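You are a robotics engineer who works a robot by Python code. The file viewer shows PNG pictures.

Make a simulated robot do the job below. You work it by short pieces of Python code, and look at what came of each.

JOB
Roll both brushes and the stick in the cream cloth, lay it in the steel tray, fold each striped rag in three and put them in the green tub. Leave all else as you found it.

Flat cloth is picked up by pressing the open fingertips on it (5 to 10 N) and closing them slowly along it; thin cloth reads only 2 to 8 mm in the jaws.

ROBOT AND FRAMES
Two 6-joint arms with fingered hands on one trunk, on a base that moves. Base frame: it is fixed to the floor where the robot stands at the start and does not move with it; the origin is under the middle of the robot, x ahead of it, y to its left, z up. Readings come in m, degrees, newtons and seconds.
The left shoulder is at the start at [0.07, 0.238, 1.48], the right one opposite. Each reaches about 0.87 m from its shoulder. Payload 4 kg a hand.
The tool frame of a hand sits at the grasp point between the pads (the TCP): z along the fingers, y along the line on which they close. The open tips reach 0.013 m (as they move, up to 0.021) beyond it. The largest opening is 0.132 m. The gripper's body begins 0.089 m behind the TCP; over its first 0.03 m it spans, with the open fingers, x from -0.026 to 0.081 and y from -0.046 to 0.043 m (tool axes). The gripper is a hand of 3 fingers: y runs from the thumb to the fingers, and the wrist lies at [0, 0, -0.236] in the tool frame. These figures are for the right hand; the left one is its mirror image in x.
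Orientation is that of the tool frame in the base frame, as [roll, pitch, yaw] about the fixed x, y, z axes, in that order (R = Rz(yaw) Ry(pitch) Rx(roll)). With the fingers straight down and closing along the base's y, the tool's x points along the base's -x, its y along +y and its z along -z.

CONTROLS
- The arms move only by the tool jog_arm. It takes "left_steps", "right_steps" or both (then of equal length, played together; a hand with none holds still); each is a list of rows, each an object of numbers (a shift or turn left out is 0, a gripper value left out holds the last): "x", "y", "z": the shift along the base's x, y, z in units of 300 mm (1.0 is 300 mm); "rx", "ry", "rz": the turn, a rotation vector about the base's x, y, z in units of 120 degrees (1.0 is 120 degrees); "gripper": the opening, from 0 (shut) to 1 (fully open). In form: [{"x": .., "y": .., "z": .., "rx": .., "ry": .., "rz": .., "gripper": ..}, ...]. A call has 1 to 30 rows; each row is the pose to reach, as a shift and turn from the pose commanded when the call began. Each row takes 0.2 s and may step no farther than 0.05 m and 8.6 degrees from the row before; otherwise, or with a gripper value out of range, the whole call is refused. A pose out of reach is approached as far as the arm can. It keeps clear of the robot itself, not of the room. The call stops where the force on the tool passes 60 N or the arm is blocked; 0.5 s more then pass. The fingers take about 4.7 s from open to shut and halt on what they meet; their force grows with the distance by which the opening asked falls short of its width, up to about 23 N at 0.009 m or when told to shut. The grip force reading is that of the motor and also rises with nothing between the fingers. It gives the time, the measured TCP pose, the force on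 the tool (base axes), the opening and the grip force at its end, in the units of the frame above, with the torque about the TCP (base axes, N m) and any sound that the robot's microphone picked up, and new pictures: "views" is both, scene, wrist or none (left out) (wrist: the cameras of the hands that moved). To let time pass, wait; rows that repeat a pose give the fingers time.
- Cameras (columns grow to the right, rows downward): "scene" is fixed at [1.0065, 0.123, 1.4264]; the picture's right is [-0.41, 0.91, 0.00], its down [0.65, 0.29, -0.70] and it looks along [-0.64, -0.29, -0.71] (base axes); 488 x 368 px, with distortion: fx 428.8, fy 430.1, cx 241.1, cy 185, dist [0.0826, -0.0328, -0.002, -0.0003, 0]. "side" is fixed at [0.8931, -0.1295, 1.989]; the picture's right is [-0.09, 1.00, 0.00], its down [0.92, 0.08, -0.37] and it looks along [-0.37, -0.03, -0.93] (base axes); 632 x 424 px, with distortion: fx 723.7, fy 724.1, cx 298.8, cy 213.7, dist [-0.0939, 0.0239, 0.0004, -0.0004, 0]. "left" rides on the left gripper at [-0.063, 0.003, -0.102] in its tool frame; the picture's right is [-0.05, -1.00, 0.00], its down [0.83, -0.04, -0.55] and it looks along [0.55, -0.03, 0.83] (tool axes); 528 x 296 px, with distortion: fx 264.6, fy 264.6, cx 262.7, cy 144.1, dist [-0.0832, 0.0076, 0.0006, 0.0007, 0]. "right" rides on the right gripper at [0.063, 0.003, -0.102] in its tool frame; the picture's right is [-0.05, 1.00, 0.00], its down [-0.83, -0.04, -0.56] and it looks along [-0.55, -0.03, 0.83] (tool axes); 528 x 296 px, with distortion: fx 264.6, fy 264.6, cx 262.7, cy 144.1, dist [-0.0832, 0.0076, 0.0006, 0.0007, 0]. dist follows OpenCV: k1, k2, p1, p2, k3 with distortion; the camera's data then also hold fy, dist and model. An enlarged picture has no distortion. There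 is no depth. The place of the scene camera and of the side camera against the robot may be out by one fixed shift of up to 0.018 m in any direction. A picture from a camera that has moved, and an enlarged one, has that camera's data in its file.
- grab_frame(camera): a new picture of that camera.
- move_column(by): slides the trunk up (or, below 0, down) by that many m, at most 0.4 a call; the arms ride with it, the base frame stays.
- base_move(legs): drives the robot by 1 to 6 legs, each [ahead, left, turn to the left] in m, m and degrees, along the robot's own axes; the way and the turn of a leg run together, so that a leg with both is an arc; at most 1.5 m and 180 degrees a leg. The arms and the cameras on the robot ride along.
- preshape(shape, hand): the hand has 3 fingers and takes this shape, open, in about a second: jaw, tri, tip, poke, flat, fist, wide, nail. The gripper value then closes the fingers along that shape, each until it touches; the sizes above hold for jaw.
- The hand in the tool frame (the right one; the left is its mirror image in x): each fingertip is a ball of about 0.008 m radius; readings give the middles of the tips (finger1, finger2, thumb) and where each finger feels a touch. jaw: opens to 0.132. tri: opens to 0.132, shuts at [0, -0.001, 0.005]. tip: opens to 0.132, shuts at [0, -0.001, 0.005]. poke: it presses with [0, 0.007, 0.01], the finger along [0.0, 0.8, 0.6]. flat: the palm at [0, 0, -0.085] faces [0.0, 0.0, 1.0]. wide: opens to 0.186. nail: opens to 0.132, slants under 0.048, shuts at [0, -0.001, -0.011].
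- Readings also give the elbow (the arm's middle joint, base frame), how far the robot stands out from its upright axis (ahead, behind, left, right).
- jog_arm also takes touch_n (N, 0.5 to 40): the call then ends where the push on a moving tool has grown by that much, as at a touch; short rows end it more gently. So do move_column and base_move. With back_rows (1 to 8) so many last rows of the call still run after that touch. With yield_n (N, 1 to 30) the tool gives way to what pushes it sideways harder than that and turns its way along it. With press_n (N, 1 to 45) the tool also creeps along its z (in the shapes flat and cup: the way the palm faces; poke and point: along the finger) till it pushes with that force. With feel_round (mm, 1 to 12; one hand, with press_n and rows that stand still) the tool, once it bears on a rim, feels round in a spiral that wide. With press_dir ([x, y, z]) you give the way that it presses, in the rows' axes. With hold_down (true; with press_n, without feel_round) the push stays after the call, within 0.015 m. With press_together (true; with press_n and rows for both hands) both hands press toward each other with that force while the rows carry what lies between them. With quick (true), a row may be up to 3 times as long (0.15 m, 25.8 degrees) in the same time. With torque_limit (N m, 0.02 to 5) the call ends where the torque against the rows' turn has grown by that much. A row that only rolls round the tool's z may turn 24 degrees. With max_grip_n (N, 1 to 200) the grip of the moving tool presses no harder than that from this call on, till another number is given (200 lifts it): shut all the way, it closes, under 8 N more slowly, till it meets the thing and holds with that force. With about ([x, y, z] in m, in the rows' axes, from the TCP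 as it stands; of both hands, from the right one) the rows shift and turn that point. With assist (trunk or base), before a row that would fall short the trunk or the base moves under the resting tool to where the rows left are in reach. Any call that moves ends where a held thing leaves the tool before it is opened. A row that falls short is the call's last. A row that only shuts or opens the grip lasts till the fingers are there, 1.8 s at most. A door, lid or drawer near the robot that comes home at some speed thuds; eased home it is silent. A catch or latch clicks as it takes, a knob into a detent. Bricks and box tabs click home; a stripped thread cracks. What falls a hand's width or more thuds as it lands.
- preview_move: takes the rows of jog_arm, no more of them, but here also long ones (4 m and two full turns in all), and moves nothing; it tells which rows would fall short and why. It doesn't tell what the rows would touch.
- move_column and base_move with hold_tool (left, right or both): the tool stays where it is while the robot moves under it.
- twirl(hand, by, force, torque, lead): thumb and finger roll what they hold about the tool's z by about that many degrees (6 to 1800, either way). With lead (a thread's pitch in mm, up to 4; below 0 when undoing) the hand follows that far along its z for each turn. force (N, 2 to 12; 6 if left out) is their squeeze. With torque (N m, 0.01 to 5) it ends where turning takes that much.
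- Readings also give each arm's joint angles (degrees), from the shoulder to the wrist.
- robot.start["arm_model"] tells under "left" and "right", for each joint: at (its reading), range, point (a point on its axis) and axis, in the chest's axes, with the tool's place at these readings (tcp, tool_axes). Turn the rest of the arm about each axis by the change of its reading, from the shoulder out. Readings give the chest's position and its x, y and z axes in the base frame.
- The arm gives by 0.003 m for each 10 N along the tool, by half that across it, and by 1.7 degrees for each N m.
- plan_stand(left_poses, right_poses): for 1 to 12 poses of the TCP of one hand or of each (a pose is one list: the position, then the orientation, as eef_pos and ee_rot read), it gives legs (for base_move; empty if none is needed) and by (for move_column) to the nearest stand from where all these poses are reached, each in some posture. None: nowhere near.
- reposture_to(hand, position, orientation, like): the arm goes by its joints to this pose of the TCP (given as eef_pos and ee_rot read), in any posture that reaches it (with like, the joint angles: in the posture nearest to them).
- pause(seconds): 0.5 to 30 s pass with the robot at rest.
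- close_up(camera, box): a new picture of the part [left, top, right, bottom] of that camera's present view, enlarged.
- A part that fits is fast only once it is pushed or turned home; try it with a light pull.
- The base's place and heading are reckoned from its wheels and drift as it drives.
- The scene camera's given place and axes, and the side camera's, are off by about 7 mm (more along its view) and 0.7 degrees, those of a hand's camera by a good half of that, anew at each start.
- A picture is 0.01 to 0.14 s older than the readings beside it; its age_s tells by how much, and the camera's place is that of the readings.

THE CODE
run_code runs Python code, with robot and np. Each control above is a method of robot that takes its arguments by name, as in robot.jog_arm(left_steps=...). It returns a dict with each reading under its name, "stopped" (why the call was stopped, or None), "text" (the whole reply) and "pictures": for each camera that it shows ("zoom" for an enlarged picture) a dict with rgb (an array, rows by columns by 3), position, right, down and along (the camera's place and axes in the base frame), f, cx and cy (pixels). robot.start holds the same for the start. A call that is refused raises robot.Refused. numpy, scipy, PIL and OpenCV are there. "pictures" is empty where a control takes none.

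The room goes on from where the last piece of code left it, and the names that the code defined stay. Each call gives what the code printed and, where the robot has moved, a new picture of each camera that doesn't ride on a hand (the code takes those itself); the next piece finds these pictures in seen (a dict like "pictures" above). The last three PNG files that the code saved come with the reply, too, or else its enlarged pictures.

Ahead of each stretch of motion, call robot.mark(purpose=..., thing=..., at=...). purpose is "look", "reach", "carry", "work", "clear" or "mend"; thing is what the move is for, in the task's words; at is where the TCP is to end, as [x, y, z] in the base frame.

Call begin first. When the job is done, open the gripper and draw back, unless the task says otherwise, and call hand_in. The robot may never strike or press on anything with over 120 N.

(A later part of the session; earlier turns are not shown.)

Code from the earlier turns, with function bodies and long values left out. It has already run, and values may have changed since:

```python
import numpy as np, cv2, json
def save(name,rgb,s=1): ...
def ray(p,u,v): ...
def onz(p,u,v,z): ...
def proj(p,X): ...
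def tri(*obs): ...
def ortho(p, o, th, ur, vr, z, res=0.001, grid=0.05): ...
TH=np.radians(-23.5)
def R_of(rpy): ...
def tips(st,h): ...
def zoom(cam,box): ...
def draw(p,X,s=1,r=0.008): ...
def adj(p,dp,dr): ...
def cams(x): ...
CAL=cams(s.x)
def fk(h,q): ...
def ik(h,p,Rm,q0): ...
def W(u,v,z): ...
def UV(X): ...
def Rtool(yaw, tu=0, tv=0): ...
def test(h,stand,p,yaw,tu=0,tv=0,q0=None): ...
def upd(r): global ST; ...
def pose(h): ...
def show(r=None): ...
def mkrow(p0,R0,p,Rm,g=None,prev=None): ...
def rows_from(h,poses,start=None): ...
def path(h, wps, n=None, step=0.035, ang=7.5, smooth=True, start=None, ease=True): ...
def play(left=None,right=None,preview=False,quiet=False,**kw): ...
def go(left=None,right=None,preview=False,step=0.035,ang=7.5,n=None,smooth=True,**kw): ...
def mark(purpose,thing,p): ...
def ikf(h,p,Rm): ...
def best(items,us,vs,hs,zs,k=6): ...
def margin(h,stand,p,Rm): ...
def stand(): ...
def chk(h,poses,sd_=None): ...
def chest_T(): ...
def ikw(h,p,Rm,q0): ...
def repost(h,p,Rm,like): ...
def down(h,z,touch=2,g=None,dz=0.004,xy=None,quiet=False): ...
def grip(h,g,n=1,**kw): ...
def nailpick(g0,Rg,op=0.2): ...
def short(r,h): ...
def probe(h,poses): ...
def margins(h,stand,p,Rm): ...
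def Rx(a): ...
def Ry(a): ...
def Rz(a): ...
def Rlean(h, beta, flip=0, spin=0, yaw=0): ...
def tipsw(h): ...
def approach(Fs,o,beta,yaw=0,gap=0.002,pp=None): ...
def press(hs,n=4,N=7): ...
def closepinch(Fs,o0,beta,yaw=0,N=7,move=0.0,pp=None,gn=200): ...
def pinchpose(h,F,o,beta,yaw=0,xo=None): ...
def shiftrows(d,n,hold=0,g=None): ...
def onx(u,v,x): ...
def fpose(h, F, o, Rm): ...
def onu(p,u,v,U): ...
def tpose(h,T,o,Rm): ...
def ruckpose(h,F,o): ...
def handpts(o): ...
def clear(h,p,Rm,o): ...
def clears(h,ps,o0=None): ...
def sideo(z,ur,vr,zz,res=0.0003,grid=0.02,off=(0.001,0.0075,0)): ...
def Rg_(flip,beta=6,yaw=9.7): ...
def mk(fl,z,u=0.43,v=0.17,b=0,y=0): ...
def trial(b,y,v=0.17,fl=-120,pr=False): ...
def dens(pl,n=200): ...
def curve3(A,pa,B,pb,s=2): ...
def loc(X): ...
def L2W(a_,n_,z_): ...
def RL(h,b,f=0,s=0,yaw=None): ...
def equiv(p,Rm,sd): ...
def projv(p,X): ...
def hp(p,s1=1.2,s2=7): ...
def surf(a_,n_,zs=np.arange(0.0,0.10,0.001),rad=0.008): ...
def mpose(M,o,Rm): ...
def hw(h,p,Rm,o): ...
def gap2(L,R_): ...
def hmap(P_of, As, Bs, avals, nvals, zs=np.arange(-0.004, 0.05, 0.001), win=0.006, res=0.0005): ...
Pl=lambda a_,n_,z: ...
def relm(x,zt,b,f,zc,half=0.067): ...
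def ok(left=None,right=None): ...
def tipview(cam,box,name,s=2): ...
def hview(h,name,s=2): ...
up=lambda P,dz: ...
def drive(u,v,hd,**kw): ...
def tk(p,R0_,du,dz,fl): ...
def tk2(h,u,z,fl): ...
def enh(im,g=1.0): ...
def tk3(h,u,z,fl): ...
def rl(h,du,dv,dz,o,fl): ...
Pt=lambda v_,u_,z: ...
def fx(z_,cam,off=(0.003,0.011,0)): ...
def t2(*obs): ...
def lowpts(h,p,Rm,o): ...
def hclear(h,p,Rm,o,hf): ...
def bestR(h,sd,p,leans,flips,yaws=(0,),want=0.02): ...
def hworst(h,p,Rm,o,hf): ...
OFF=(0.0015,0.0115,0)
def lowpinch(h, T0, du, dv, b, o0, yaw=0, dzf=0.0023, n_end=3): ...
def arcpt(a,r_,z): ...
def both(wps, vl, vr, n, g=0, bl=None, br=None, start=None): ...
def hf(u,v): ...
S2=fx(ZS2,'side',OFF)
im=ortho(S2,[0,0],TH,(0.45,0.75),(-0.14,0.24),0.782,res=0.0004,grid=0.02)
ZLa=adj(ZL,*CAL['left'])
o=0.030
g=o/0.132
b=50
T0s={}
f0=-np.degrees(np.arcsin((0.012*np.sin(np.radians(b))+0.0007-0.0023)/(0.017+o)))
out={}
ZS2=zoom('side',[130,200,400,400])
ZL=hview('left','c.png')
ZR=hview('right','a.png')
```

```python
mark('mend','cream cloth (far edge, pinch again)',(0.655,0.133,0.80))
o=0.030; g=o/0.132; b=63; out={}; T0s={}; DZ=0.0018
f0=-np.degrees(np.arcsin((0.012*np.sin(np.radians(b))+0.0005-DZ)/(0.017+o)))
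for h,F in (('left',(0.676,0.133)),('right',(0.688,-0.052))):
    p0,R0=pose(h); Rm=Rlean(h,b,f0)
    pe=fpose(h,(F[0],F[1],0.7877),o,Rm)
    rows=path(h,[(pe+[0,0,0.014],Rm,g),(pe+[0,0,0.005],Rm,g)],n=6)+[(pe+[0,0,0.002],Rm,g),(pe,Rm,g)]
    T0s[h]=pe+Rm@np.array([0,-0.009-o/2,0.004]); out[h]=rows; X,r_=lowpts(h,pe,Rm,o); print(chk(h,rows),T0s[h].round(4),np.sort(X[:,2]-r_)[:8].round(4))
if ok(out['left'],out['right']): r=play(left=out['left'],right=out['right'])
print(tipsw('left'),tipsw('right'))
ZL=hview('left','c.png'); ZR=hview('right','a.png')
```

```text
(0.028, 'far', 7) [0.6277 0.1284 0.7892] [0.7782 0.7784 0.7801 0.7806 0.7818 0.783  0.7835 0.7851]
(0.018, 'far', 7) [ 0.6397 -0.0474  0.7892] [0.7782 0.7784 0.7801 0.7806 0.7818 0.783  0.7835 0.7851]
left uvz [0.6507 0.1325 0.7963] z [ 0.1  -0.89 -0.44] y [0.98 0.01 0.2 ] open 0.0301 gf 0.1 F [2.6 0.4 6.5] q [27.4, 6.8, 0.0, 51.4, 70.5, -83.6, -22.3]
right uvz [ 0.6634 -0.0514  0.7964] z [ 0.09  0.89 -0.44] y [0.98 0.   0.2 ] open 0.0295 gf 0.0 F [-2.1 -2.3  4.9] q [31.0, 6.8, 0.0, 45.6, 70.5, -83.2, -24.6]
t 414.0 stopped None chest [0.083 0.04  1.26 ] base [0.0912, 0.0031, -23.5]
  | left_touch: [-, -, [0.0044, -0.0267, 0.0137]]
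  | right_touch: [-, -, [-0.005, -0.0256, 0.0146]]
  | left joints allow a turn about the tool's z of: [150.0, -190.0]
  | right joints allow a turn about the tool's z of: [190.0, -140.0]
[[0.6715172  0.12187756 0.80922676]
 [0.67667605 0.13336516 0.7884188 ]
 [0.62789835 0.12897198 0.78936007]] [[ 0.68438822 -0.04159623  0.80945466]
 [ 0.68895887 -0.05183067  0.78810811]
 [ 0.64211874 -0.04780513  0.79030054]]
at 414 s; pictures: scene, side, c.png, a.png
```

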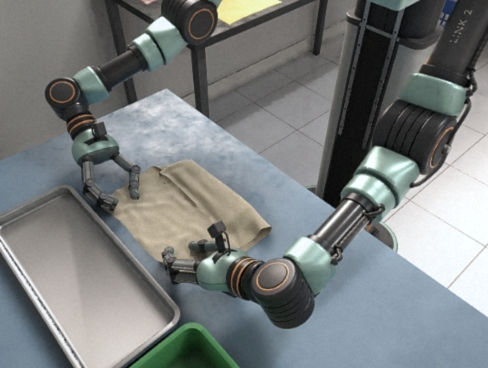

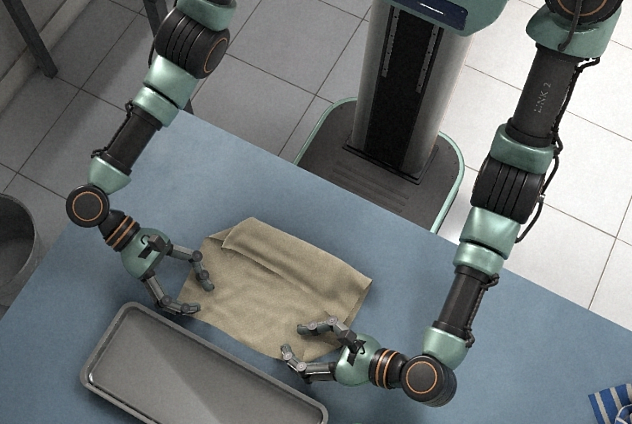

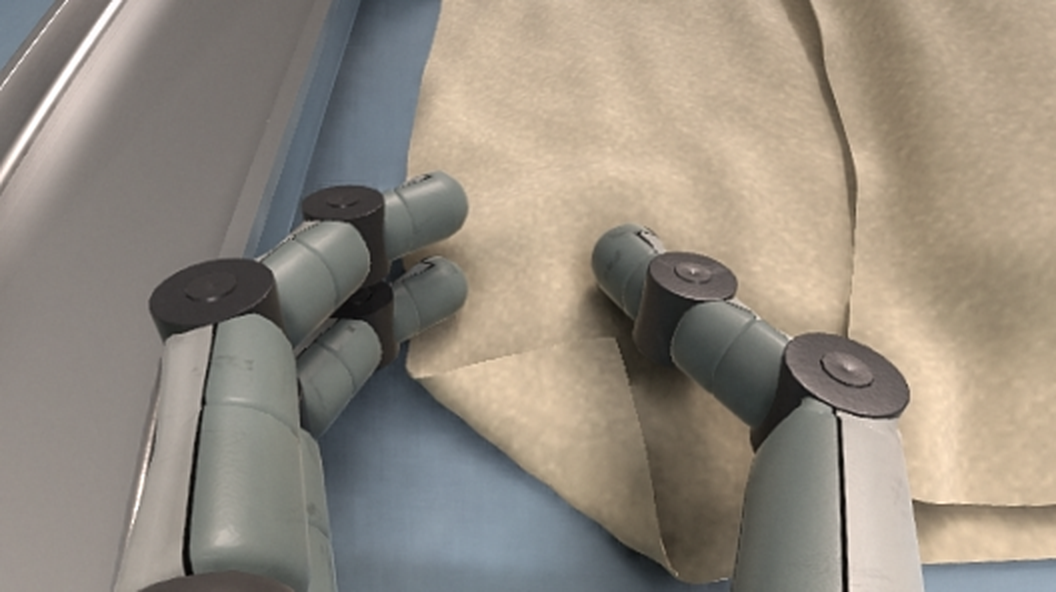

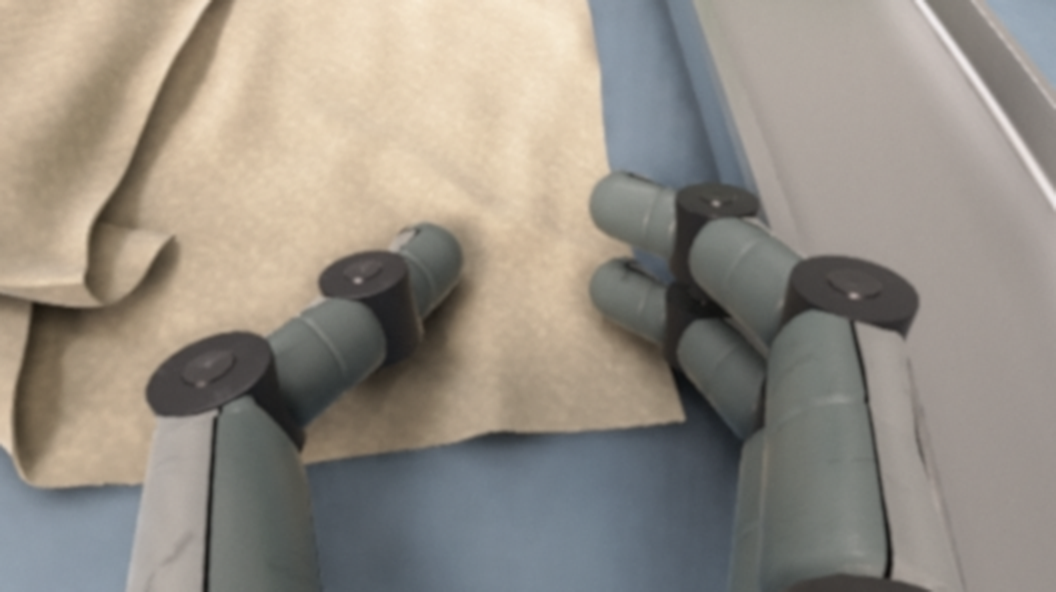

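```python
out={}
for h in ('left','right'):
    out[h]=lowpinch(h,T0s[h]+[0,0,0.0002],0.004,0,63,0.030,dzf=0.0022,n_end=3)
if ok(out['left'],out['right']): r=play(left=out['left'],right=out['right'],max_grip_n=16)
print(tipsw('left'),tipsw('right'))
ZS2=zoom('side',[130,200,400,400]); save('b.png',enh(ZS2['rgb']),2); ZL=hview('left','c.png'); ZR=hview('right','a.png')
```

```text
left uvz [0.6385 0.1315 0.7952] z [ 0.24 -0.89 -0.39] y [ 0.84 -0.    0.54] open 0.0 gf 16.1 F [ 3.  -0.   6.1] q [17.3, 7.4, 0.0, 63.6, 75.9, -75.7, -39.8]
right uvz [ 0.6502 -0.0505  0.7953] z [ 0.24  0.89 -0.39] y [0.84 0.   0.54] open 0.0 gf 16.6 F [-1.7 -1.5  2. ] q [19.5, 7.4, 0.0, 60.5, 76.0, -75.4, -40.5]
t 416.4 stopped None chest [0.083 0.04  1.26 ] base [0.0912, 0.0031, -23.5]
  | left joints allow a turn about the tool's z of: [130.0, -210.0]
  | right joints allow a turn about the tool's z of: [210.0, -130.0]
[[0.63554952 0.12002028 0.80325653]
 [0.65169562 0.13118068 0.78744992]
 [0.63724081 0.12840215 0.79327986]] [[ 0.6477317  -0.04028017  0.80390056]
 [ 0.66368329 -0.04985759  0.78751888]
 [ 0.65015202 -0.04649853  0.79215475]]
at 417 s; pictures: scene, side, b.png, c.png, a.png
```

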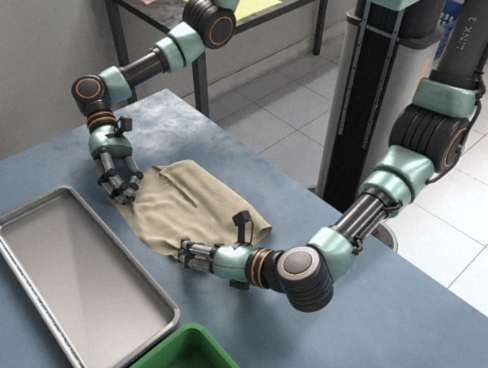

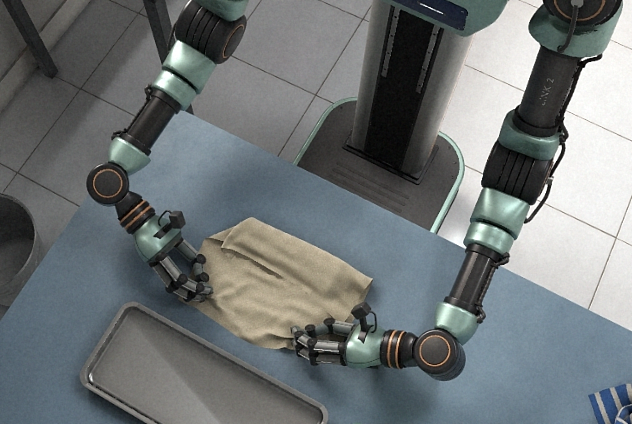

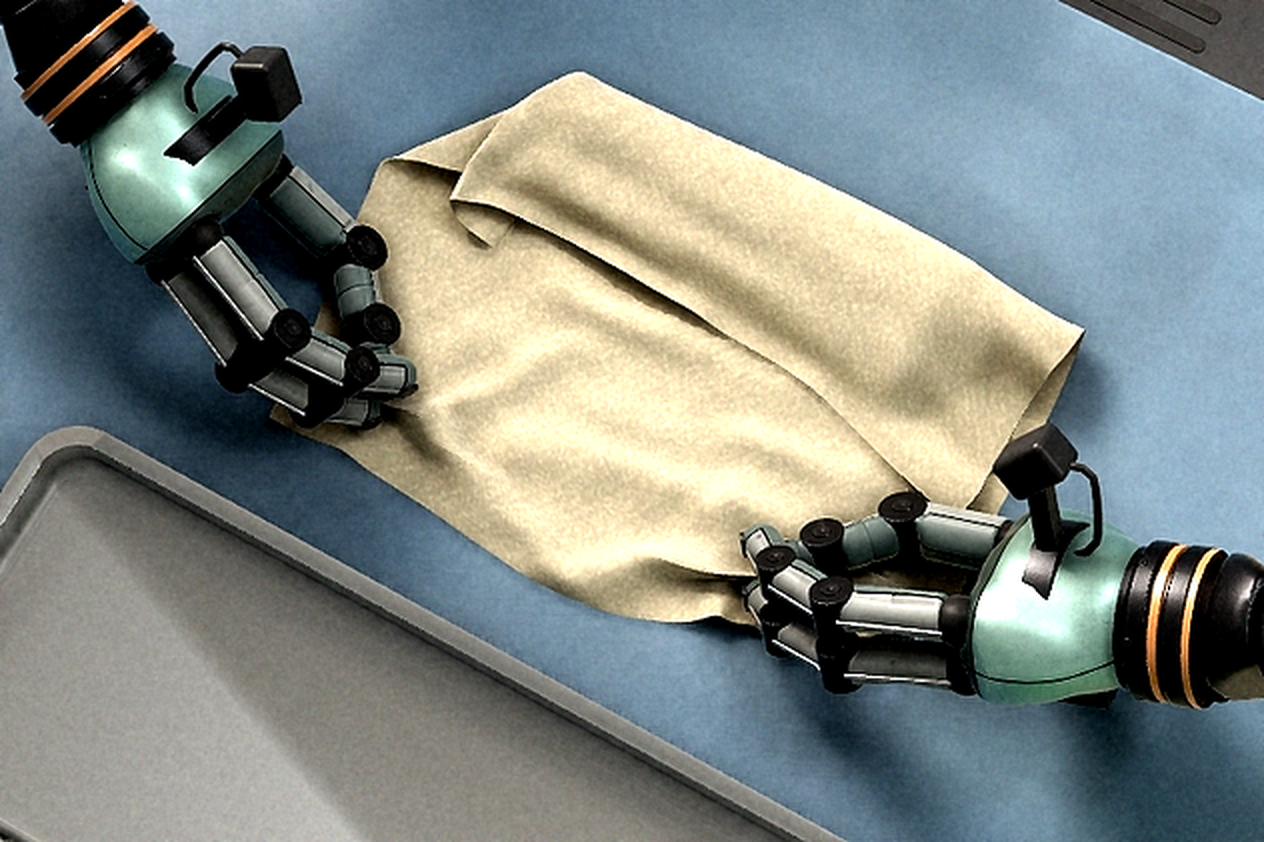

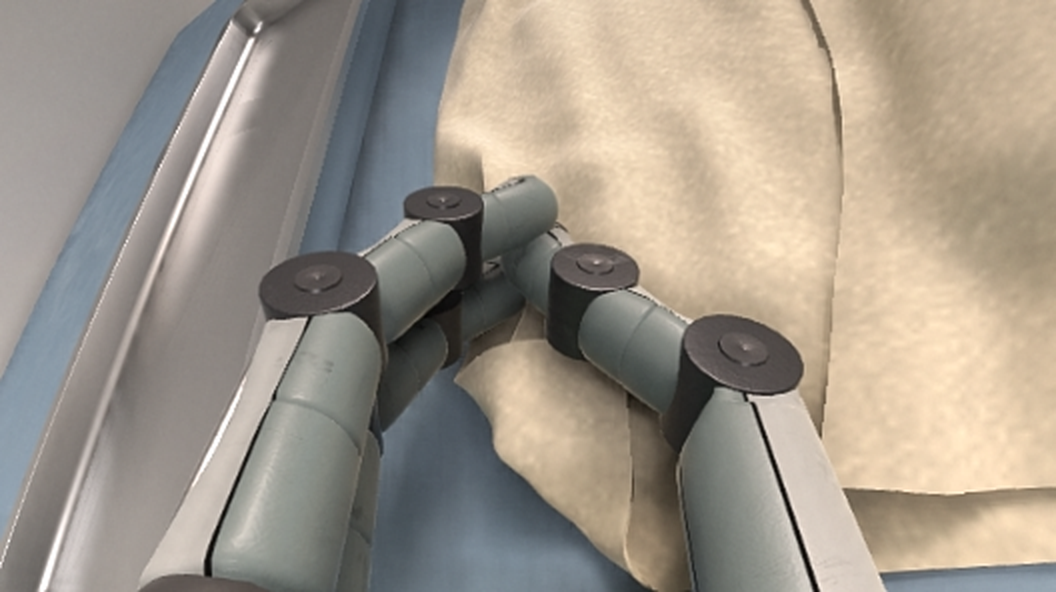

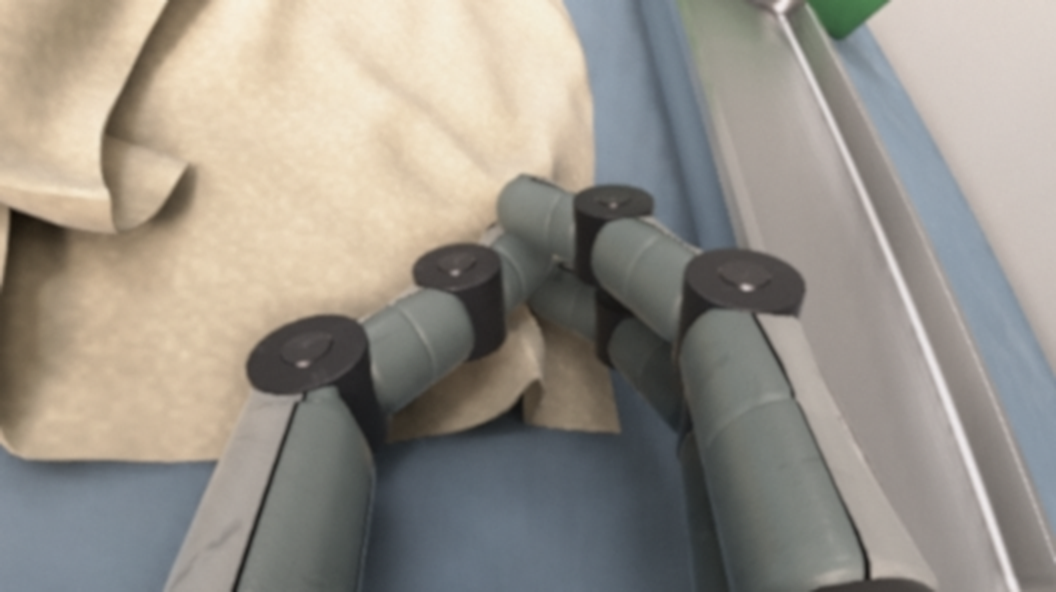

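```python
mark('work','cream cloth (second turn, far edge over the bundle)',(0.47,0.131,0.805))
out={}
for h,r_ in (('left',0.088),('right',0.100)):
    p0,R0=pose(h); v_=p0[1]
    A=lambda a,k=1.0: np.array([0.545+k*r_*np.cos(np.radians(a)),v_,0.795+k*r_*np.sin(np.radians(a))])
    out[h]=path(h,[(p0+[-0.002,0,0.008],R0,0),(A(25),Rlean(h,60,-30),0),(A(55),Rlean(h,55,-27),0),(A(85),Rlean(h,50,-25),0)],n=10); print(chk(h,out[h]))
if ok(out['left'],out['right']): r=play(left=out['left'],right=out['right'])
ZS1=zoom('scene',[90,110,310,290]); save('b.png',enh(ZS1['rgb']),2); ZL=hview('left','c.png'); ZR=hview('right','a.png')
```

```text
(0.063, 'far', 0)
(0.055, 'far', 0)
left uvz [0.5527 0.1323 0.8823] z [ 0.28 -0.77 -0.58] y [0.91 0.01 0.42] open 0.0 gf 2.4 F [2.3 0.3 3.1] q [-0.2, 8.2, 0.0, 109.8, 57.9, -84.1, -2.3]
right uvz [ 0.5537 -0.0503  0.8946] z [ 0.27  0.77 -0.58] y [ 0.91 -0.    0.42] open 0.0 gf 16.3 F [-1.2 -0.8  0.7] q [0.5, 8.7, 0.0, 111.4, 58.2, -85.2, -0.4]
t 419.2 stopped None chest [0.082 0.04  1.26 ] base [0.0912, 0.0031, -23.5]
  | left joints allow a turn about the tool's z of: [170.0, -170.0]
  | right joints allow a turn about the tool's z of: [170.0, -170.0]
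at 419 s; pictures: scene, side, b.png, c.png, a.png
```

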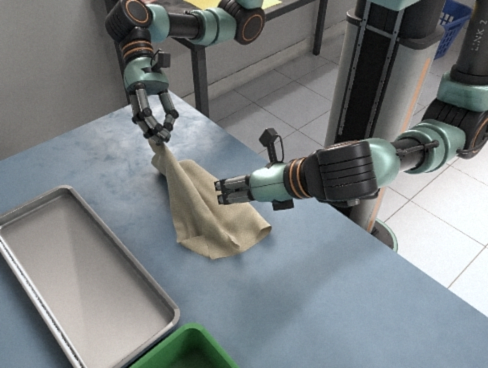

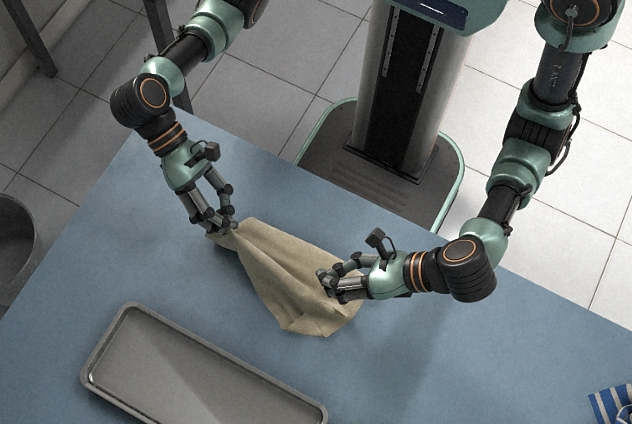

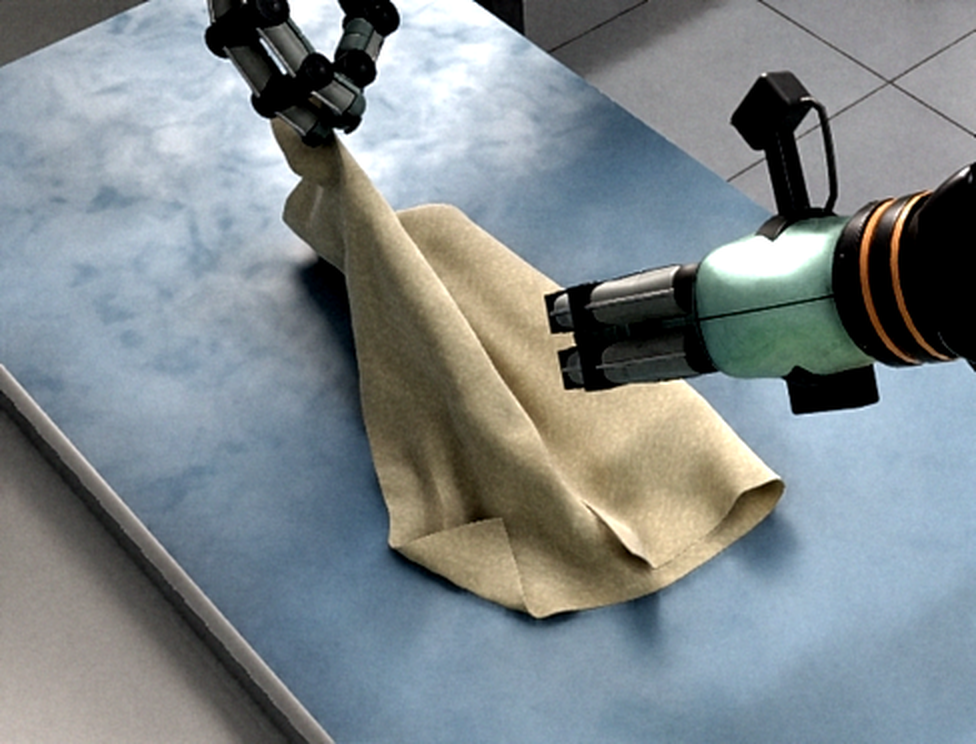

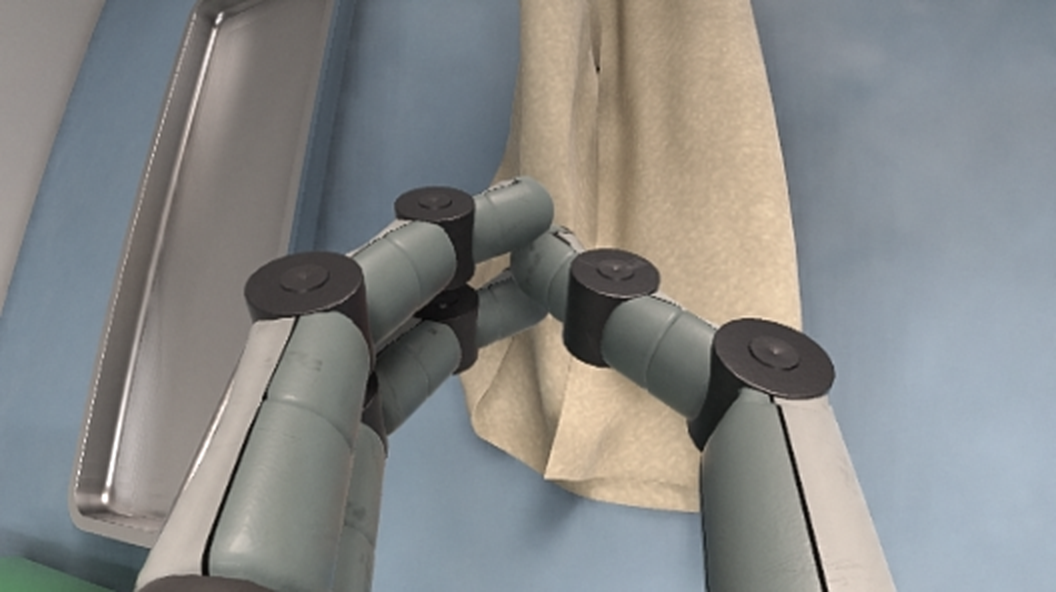

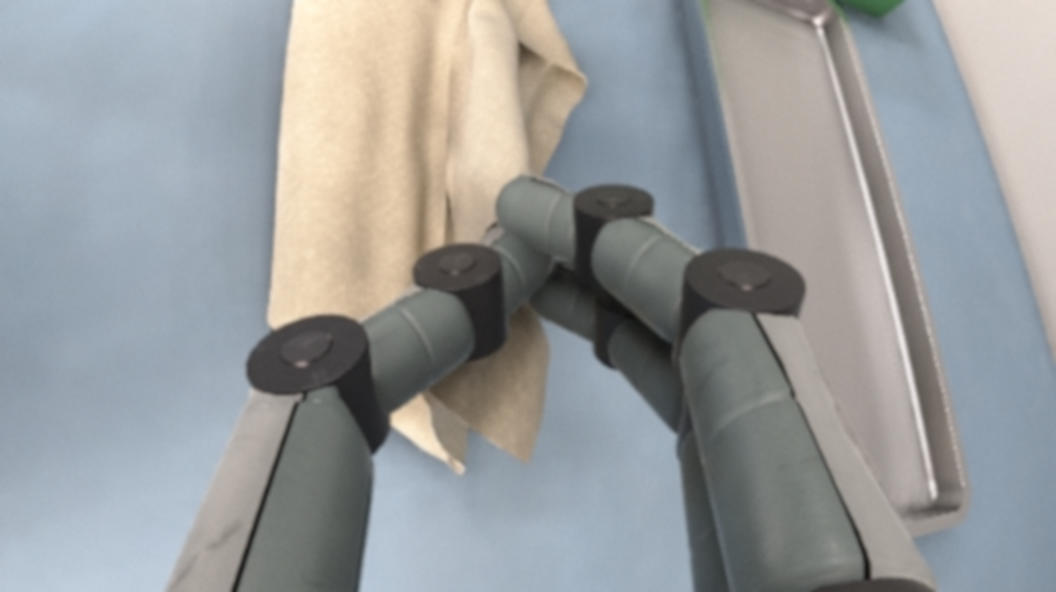

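```python
ZS1=zoom('scene',[145,160,275,270]); save('a.png',enh(ZS1['rgb']),2)
ZS2=zoom('side',[220,235,370,345]); save('b.png',enh(ZS2['rgb']),2)
ZRz=zoom('right',[200,0,330,100]); save('c.png',enh(ZRz['rgb'],0.9),2)
```

```text
at 419 s; pictures: a.png, b.png, c.png
```

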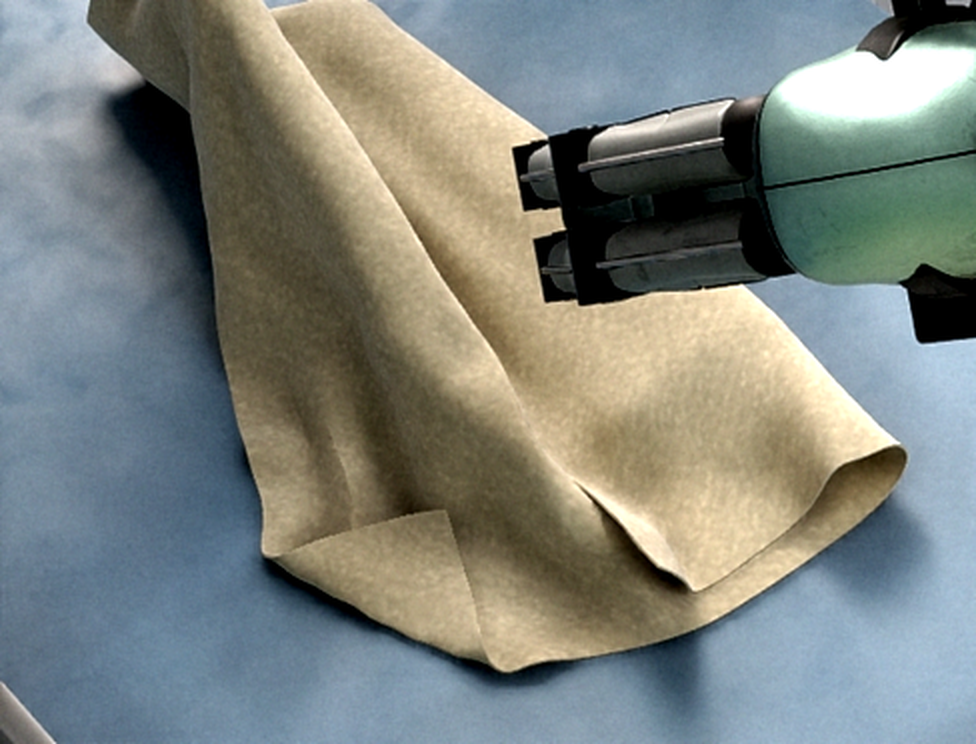

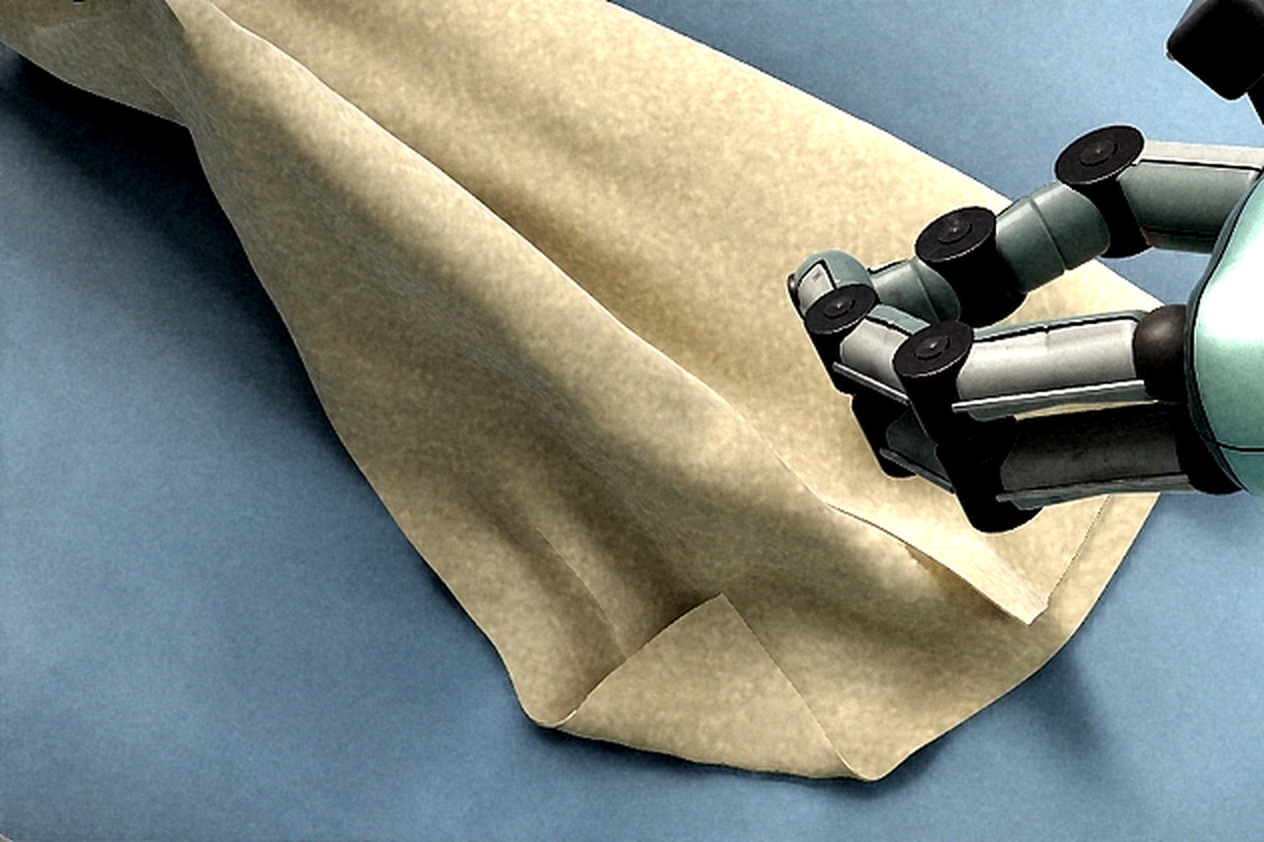

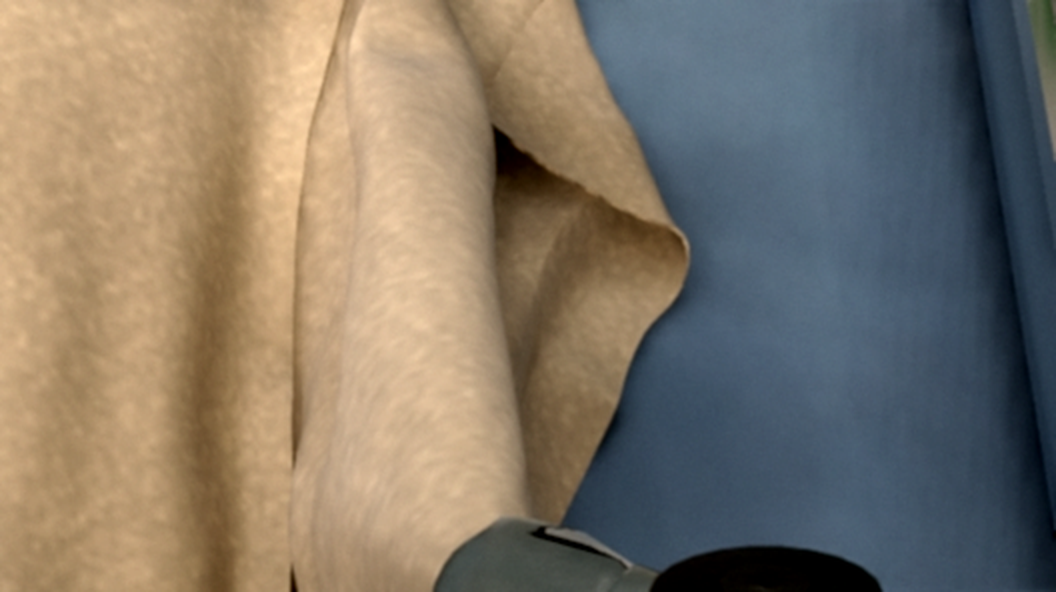

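```python
S1=fx(ZS1,'scene',OFF); S2=fx(ZS2,'side',OFF)
print('dogear tip',t2((S1,447,510),(S2,723,594)))
print('fold far end',t2((S1,275,556),(S2,552,727),(ZRz,688,242)))
print('fold near end',t2((S1,505,671),(S2,872,780)))
print('flap corner',t2((S1,695,590),(S2,1028,623)))
print('edge',curve3(ZRz,[(680,290),(645,335),(620,400),(590,470),(565,520)],S2,[(530,715),(515,685),(490,640),(430,565),(330,420),(260,280),(190,130)]).round(4))
print('dog edge',curve3(ZRz,[(660,226),(600,197),(550,168),(500,130)],S2,[(552,727),(575,715),(600,685),(660,635),(723,594)]).round(4))
im=ortho(S2,[0,0],TH,(0.47,0.70),(-0.02,0.24),0.79,res=0.0003,grid=0.02); save('a.png',im,1)
```

```text
dogear tip (array([0.5983, 0.1227, 0.7872]), array([0.0002, 0.0002]))
fold far end (array([0.6415, 0.1043, 0.7872]), array([0.0009, 0.0007, 0.0016]))
fold near end (array([0.6179, 0.1705, 0.7817]), array([0., 0.]))
flap corner (array([0.5689, 0.1861, 0.7862]), array([0.0029, 0.0029]))
edge [[0.641  0.0978 0.7821 0.0002]
 [0.6353 0.09   0.7768 0.    ]
 [0.6254 0.0691 0.7833 0.    ]
 [0.6174 0.0519 0.7851 0.    ]
 [0.6119 0.0408 0.7853 0.    ]]
dog edge [[0.6345 0.1075 0.7868 0.    ]
 [0.6222 0.1111 0.7863 0.0001]
 [0.612  0.115  0.7859 0.    ]
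 [0.6019 0.1204 0.7861 0.    ]]
at 419 s; pictures: a.png
```

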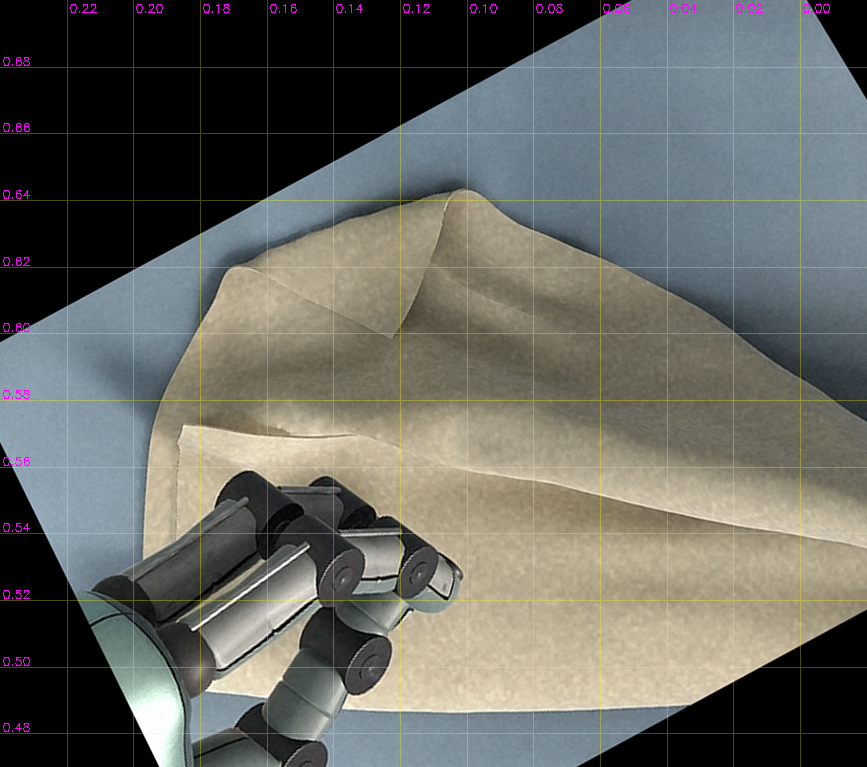

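```python
mark('mend','cream cloth (far edge, left grip)',(0.605,0.112,0.797))
o=0.040; g=o/0.132; b=61; DZ=0.0018; h='left'
f0=-np.degrees(np.arcsin((0.012*np.sin(np.radians(b))+0.0005-DZ)/(0.017+o)))
p0,R0=pose(h); Rm=Rlean(h,b,f0); pe=fpose(h,(0.634,0.113,0.7882),o,Rm)
rows=path(h,[(pe+[-0.01,0.012,0.055],Rm,g),(pe+[0,0,0.02],Rm,g),(pe+[0,0,0.005],Rm,g)],n=8)+[(pe+[0,0,0.002],Rm,g),(pe,Rm,g),(pe,Rm,g)]
T0=pe+Rm@np.array([0,-0.009-o/2,0.004]); print(T0.round(4))
rows+=lowpinch(h,T0+[0,0,0.0002],0.011,0,b,o,dzf=0.002,n_end=3)
pe2,Re,_=rows[-1]
rows+=[(pe2+[0,0,0.003],Re,0),(pe2+[-0.002,0.002,0.01],Re,0),(pe2+[-0.005,0.005,0.02],Re,0)]
print(chk(h,rows),len(rows))
if ok(rows,None): r=play(left=rows,max_grip_n=16)
ZS1=zoom('scene',[90,110,310,290]); save('b.png',enh(ZS1['rgb']),2); ZL=hview('left','c.png'); print(tipsw('left'))
```

```text
[0.576  0.1081 0.7898]
(0.069, 'far', 9) 25
left uvz [0.5893 0.1165 0.8164] z [ 0.26 -0.88 -0.41] y [ 0.84 -0.01  0.54] open 0.0 gf 16.6 F [3.  0.4 3.2] q [5.8, 6.6, 0.0, 83.7, 71.8, -75.6, -30.6]
right uvz [ 0.5536 -0.0503  0.8946] z [ 0.27  0.77 -0.58] y [ 0.91 -0.    0.42] open 0.0 gf 15.8 F [-1.2 -1.1  0.6] q [0.5, 8.8, 0.0, 111.4, 58.3, -85.2, -0.5]
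t 425.5 stopped None chest [0.083 0.04  1.26 ] base [0.0912, 0.0031, -23.5]
  | left joints allow a turn about the tool's z of: [140.0, -200.0]
[[0.58561145 0.10677612 0.82354274]
 [0.60316647 0.11578422 0.80846941]
 [0.58695158 0.11177365 0.81121396]]
at 426 s; pictures: scene, side, b.png, c.png
```

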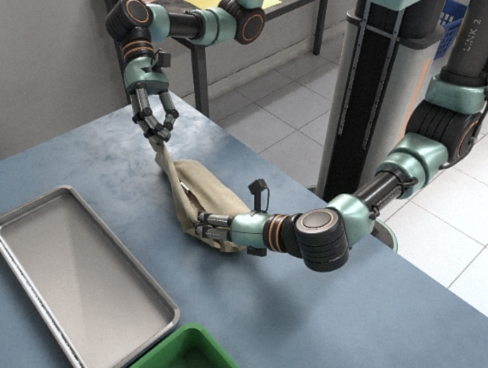

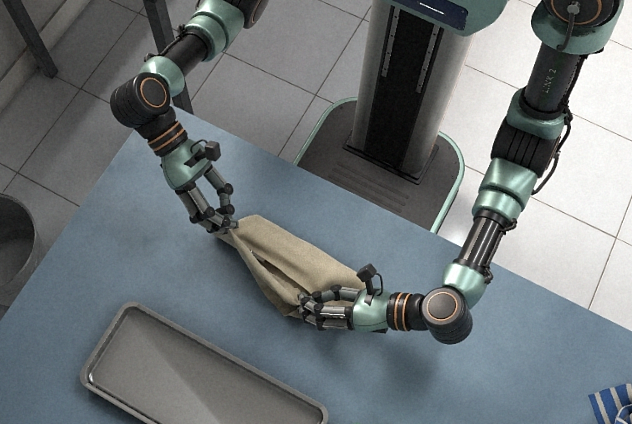

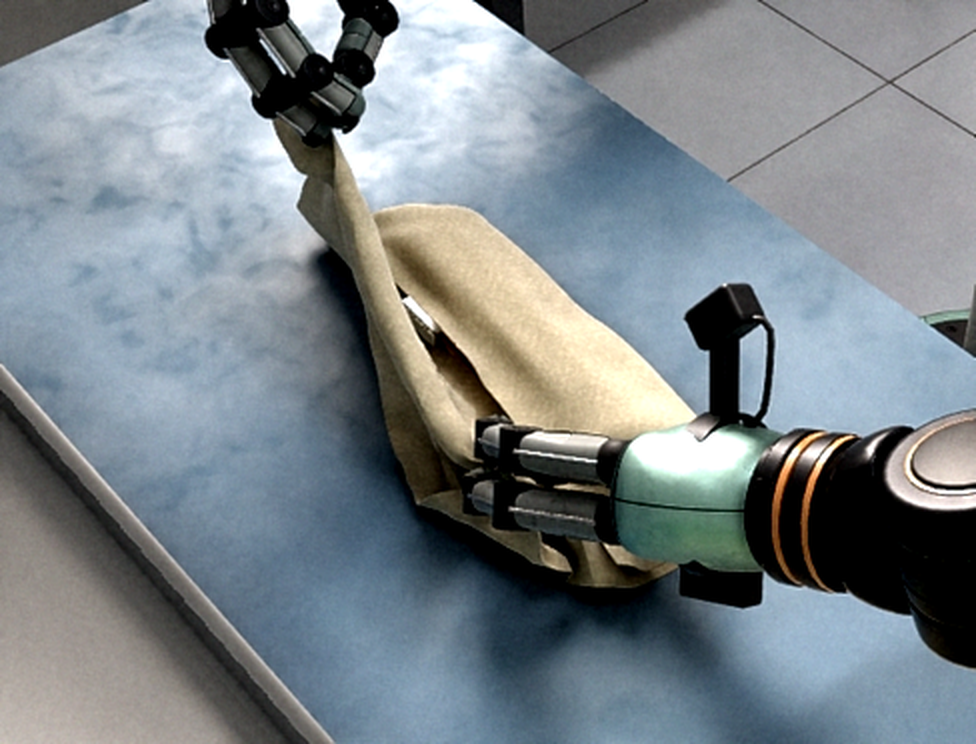

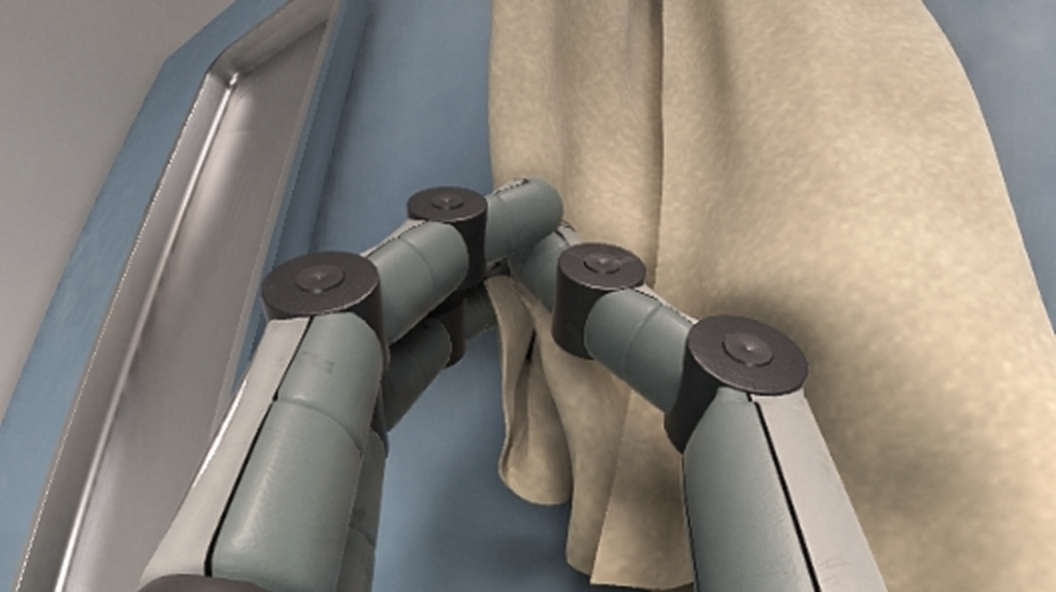

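```python
ZS2=zoom('side',[190,195,400,345]); save('b.png',enh(ZS2['rgb']),2)
S2=fx(ZS2,'side',OFF)
im=ortho(S2,[0,0],TH,(0.45,0.68),(-0.12,0.24),0.795,res=0.0004,grid=0.02); save('a.png',im,1)
ZR=hview('right','c.png')
```

```text
at 426 s; pictures: b.png, a.png, c.png
```

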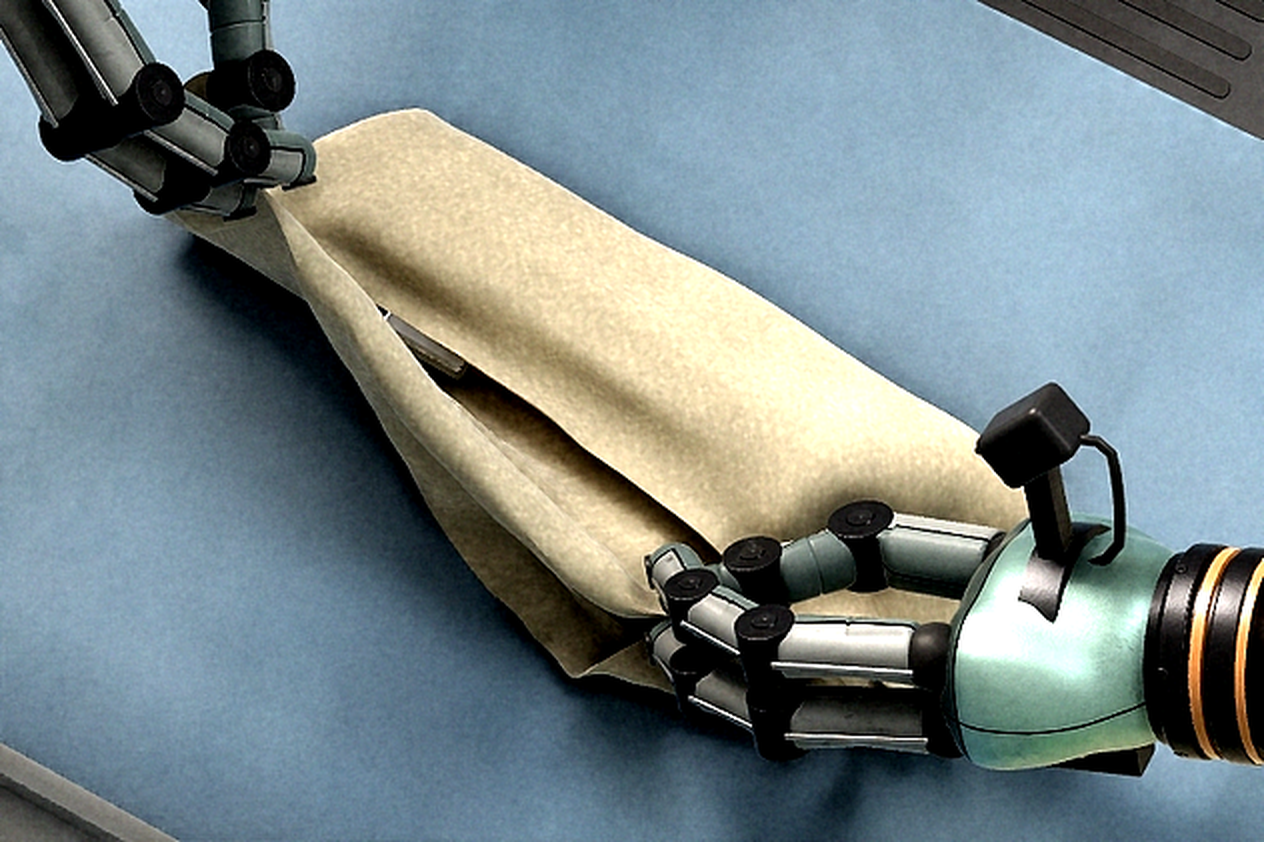

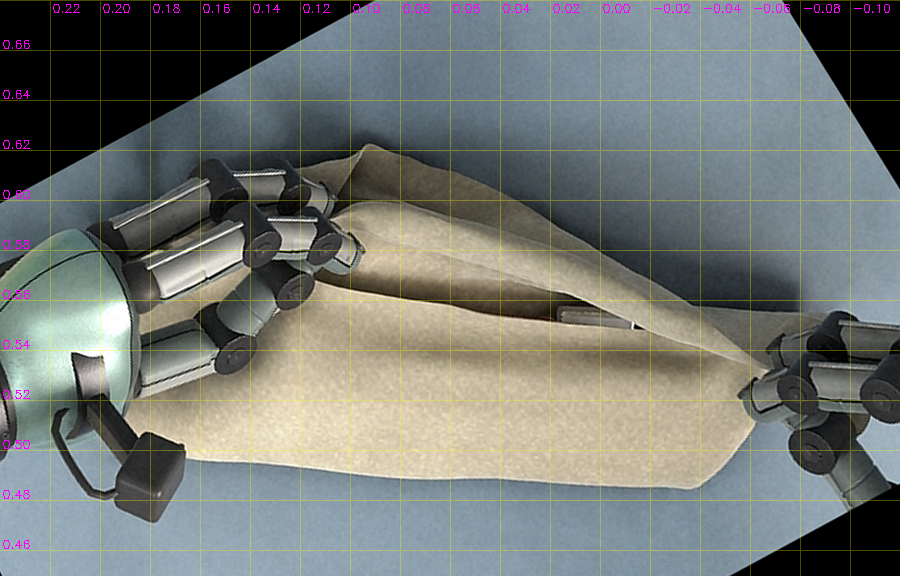

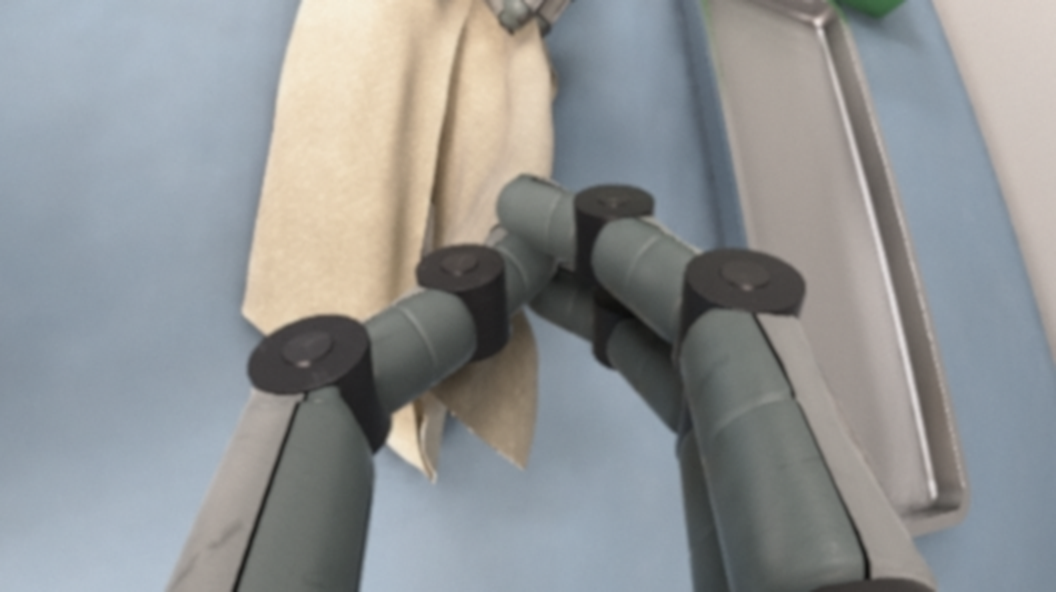

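```python
mark('work','cream cloth (second turn, far edge over the bundle)',(0.47,0.128,0.81))
pL,RLq=pose('left'); pR,RRq=pose('right')
L=path('left',[(np.array([0.58,0.121,0.845]),Rlean('left',57,-30),0),(np.array([0.545,0.127,0.866]),Rlean('left',52,-27),0)],n=6)
Rr=path('right',[(np.array([0.535,-0.05,0.888]),RRq,0)],n=6)
if ok(L,Rr): r=play(left=L,right=Rr)
ZS1=zoom('scene',[110,120,310,280]); save('a.png',enh(ZS1['rgb']),2)
ZS2=zoom('side',[190,195,400,345]); save('b.png',enh(ZS2['rgb']),2); ZL=hview('left','c.png')
```

```text
left uvz [0.544  0.1272 0.8663] z [ 0.28 -0.79 -0.55] y [0.89 0.   0.45] open 0.0 gf 15.9 F [2.7 0.3 2.7] q [-2.8, 7.9, 0.0, 108.4, 59.7, -80.9, -7.7]
right uvz [ 0.5348 -0.0499  0.8883] z [ 0.27  0.77 -0.58] y [ 0.91 -0.    0.42] open 0.0 gf 15.6 F [-1.3 -1.1  0.9] q [-3.1, 9.2, 0.0, 114.0, 58.5, -84.1, -0.9]
t 427.4 stopped None chest [0.082 0.04  1.26 ] base [0.0912, 0.0031, -23.5]
  | left joints allow a turn about the tool's z of: [160.0, -180.0]
  | right joints allow a turn about the tool's z of: [170.0, -170.0]
at 427 s; pictures: scene, side, a.png, b.png, c.png
```

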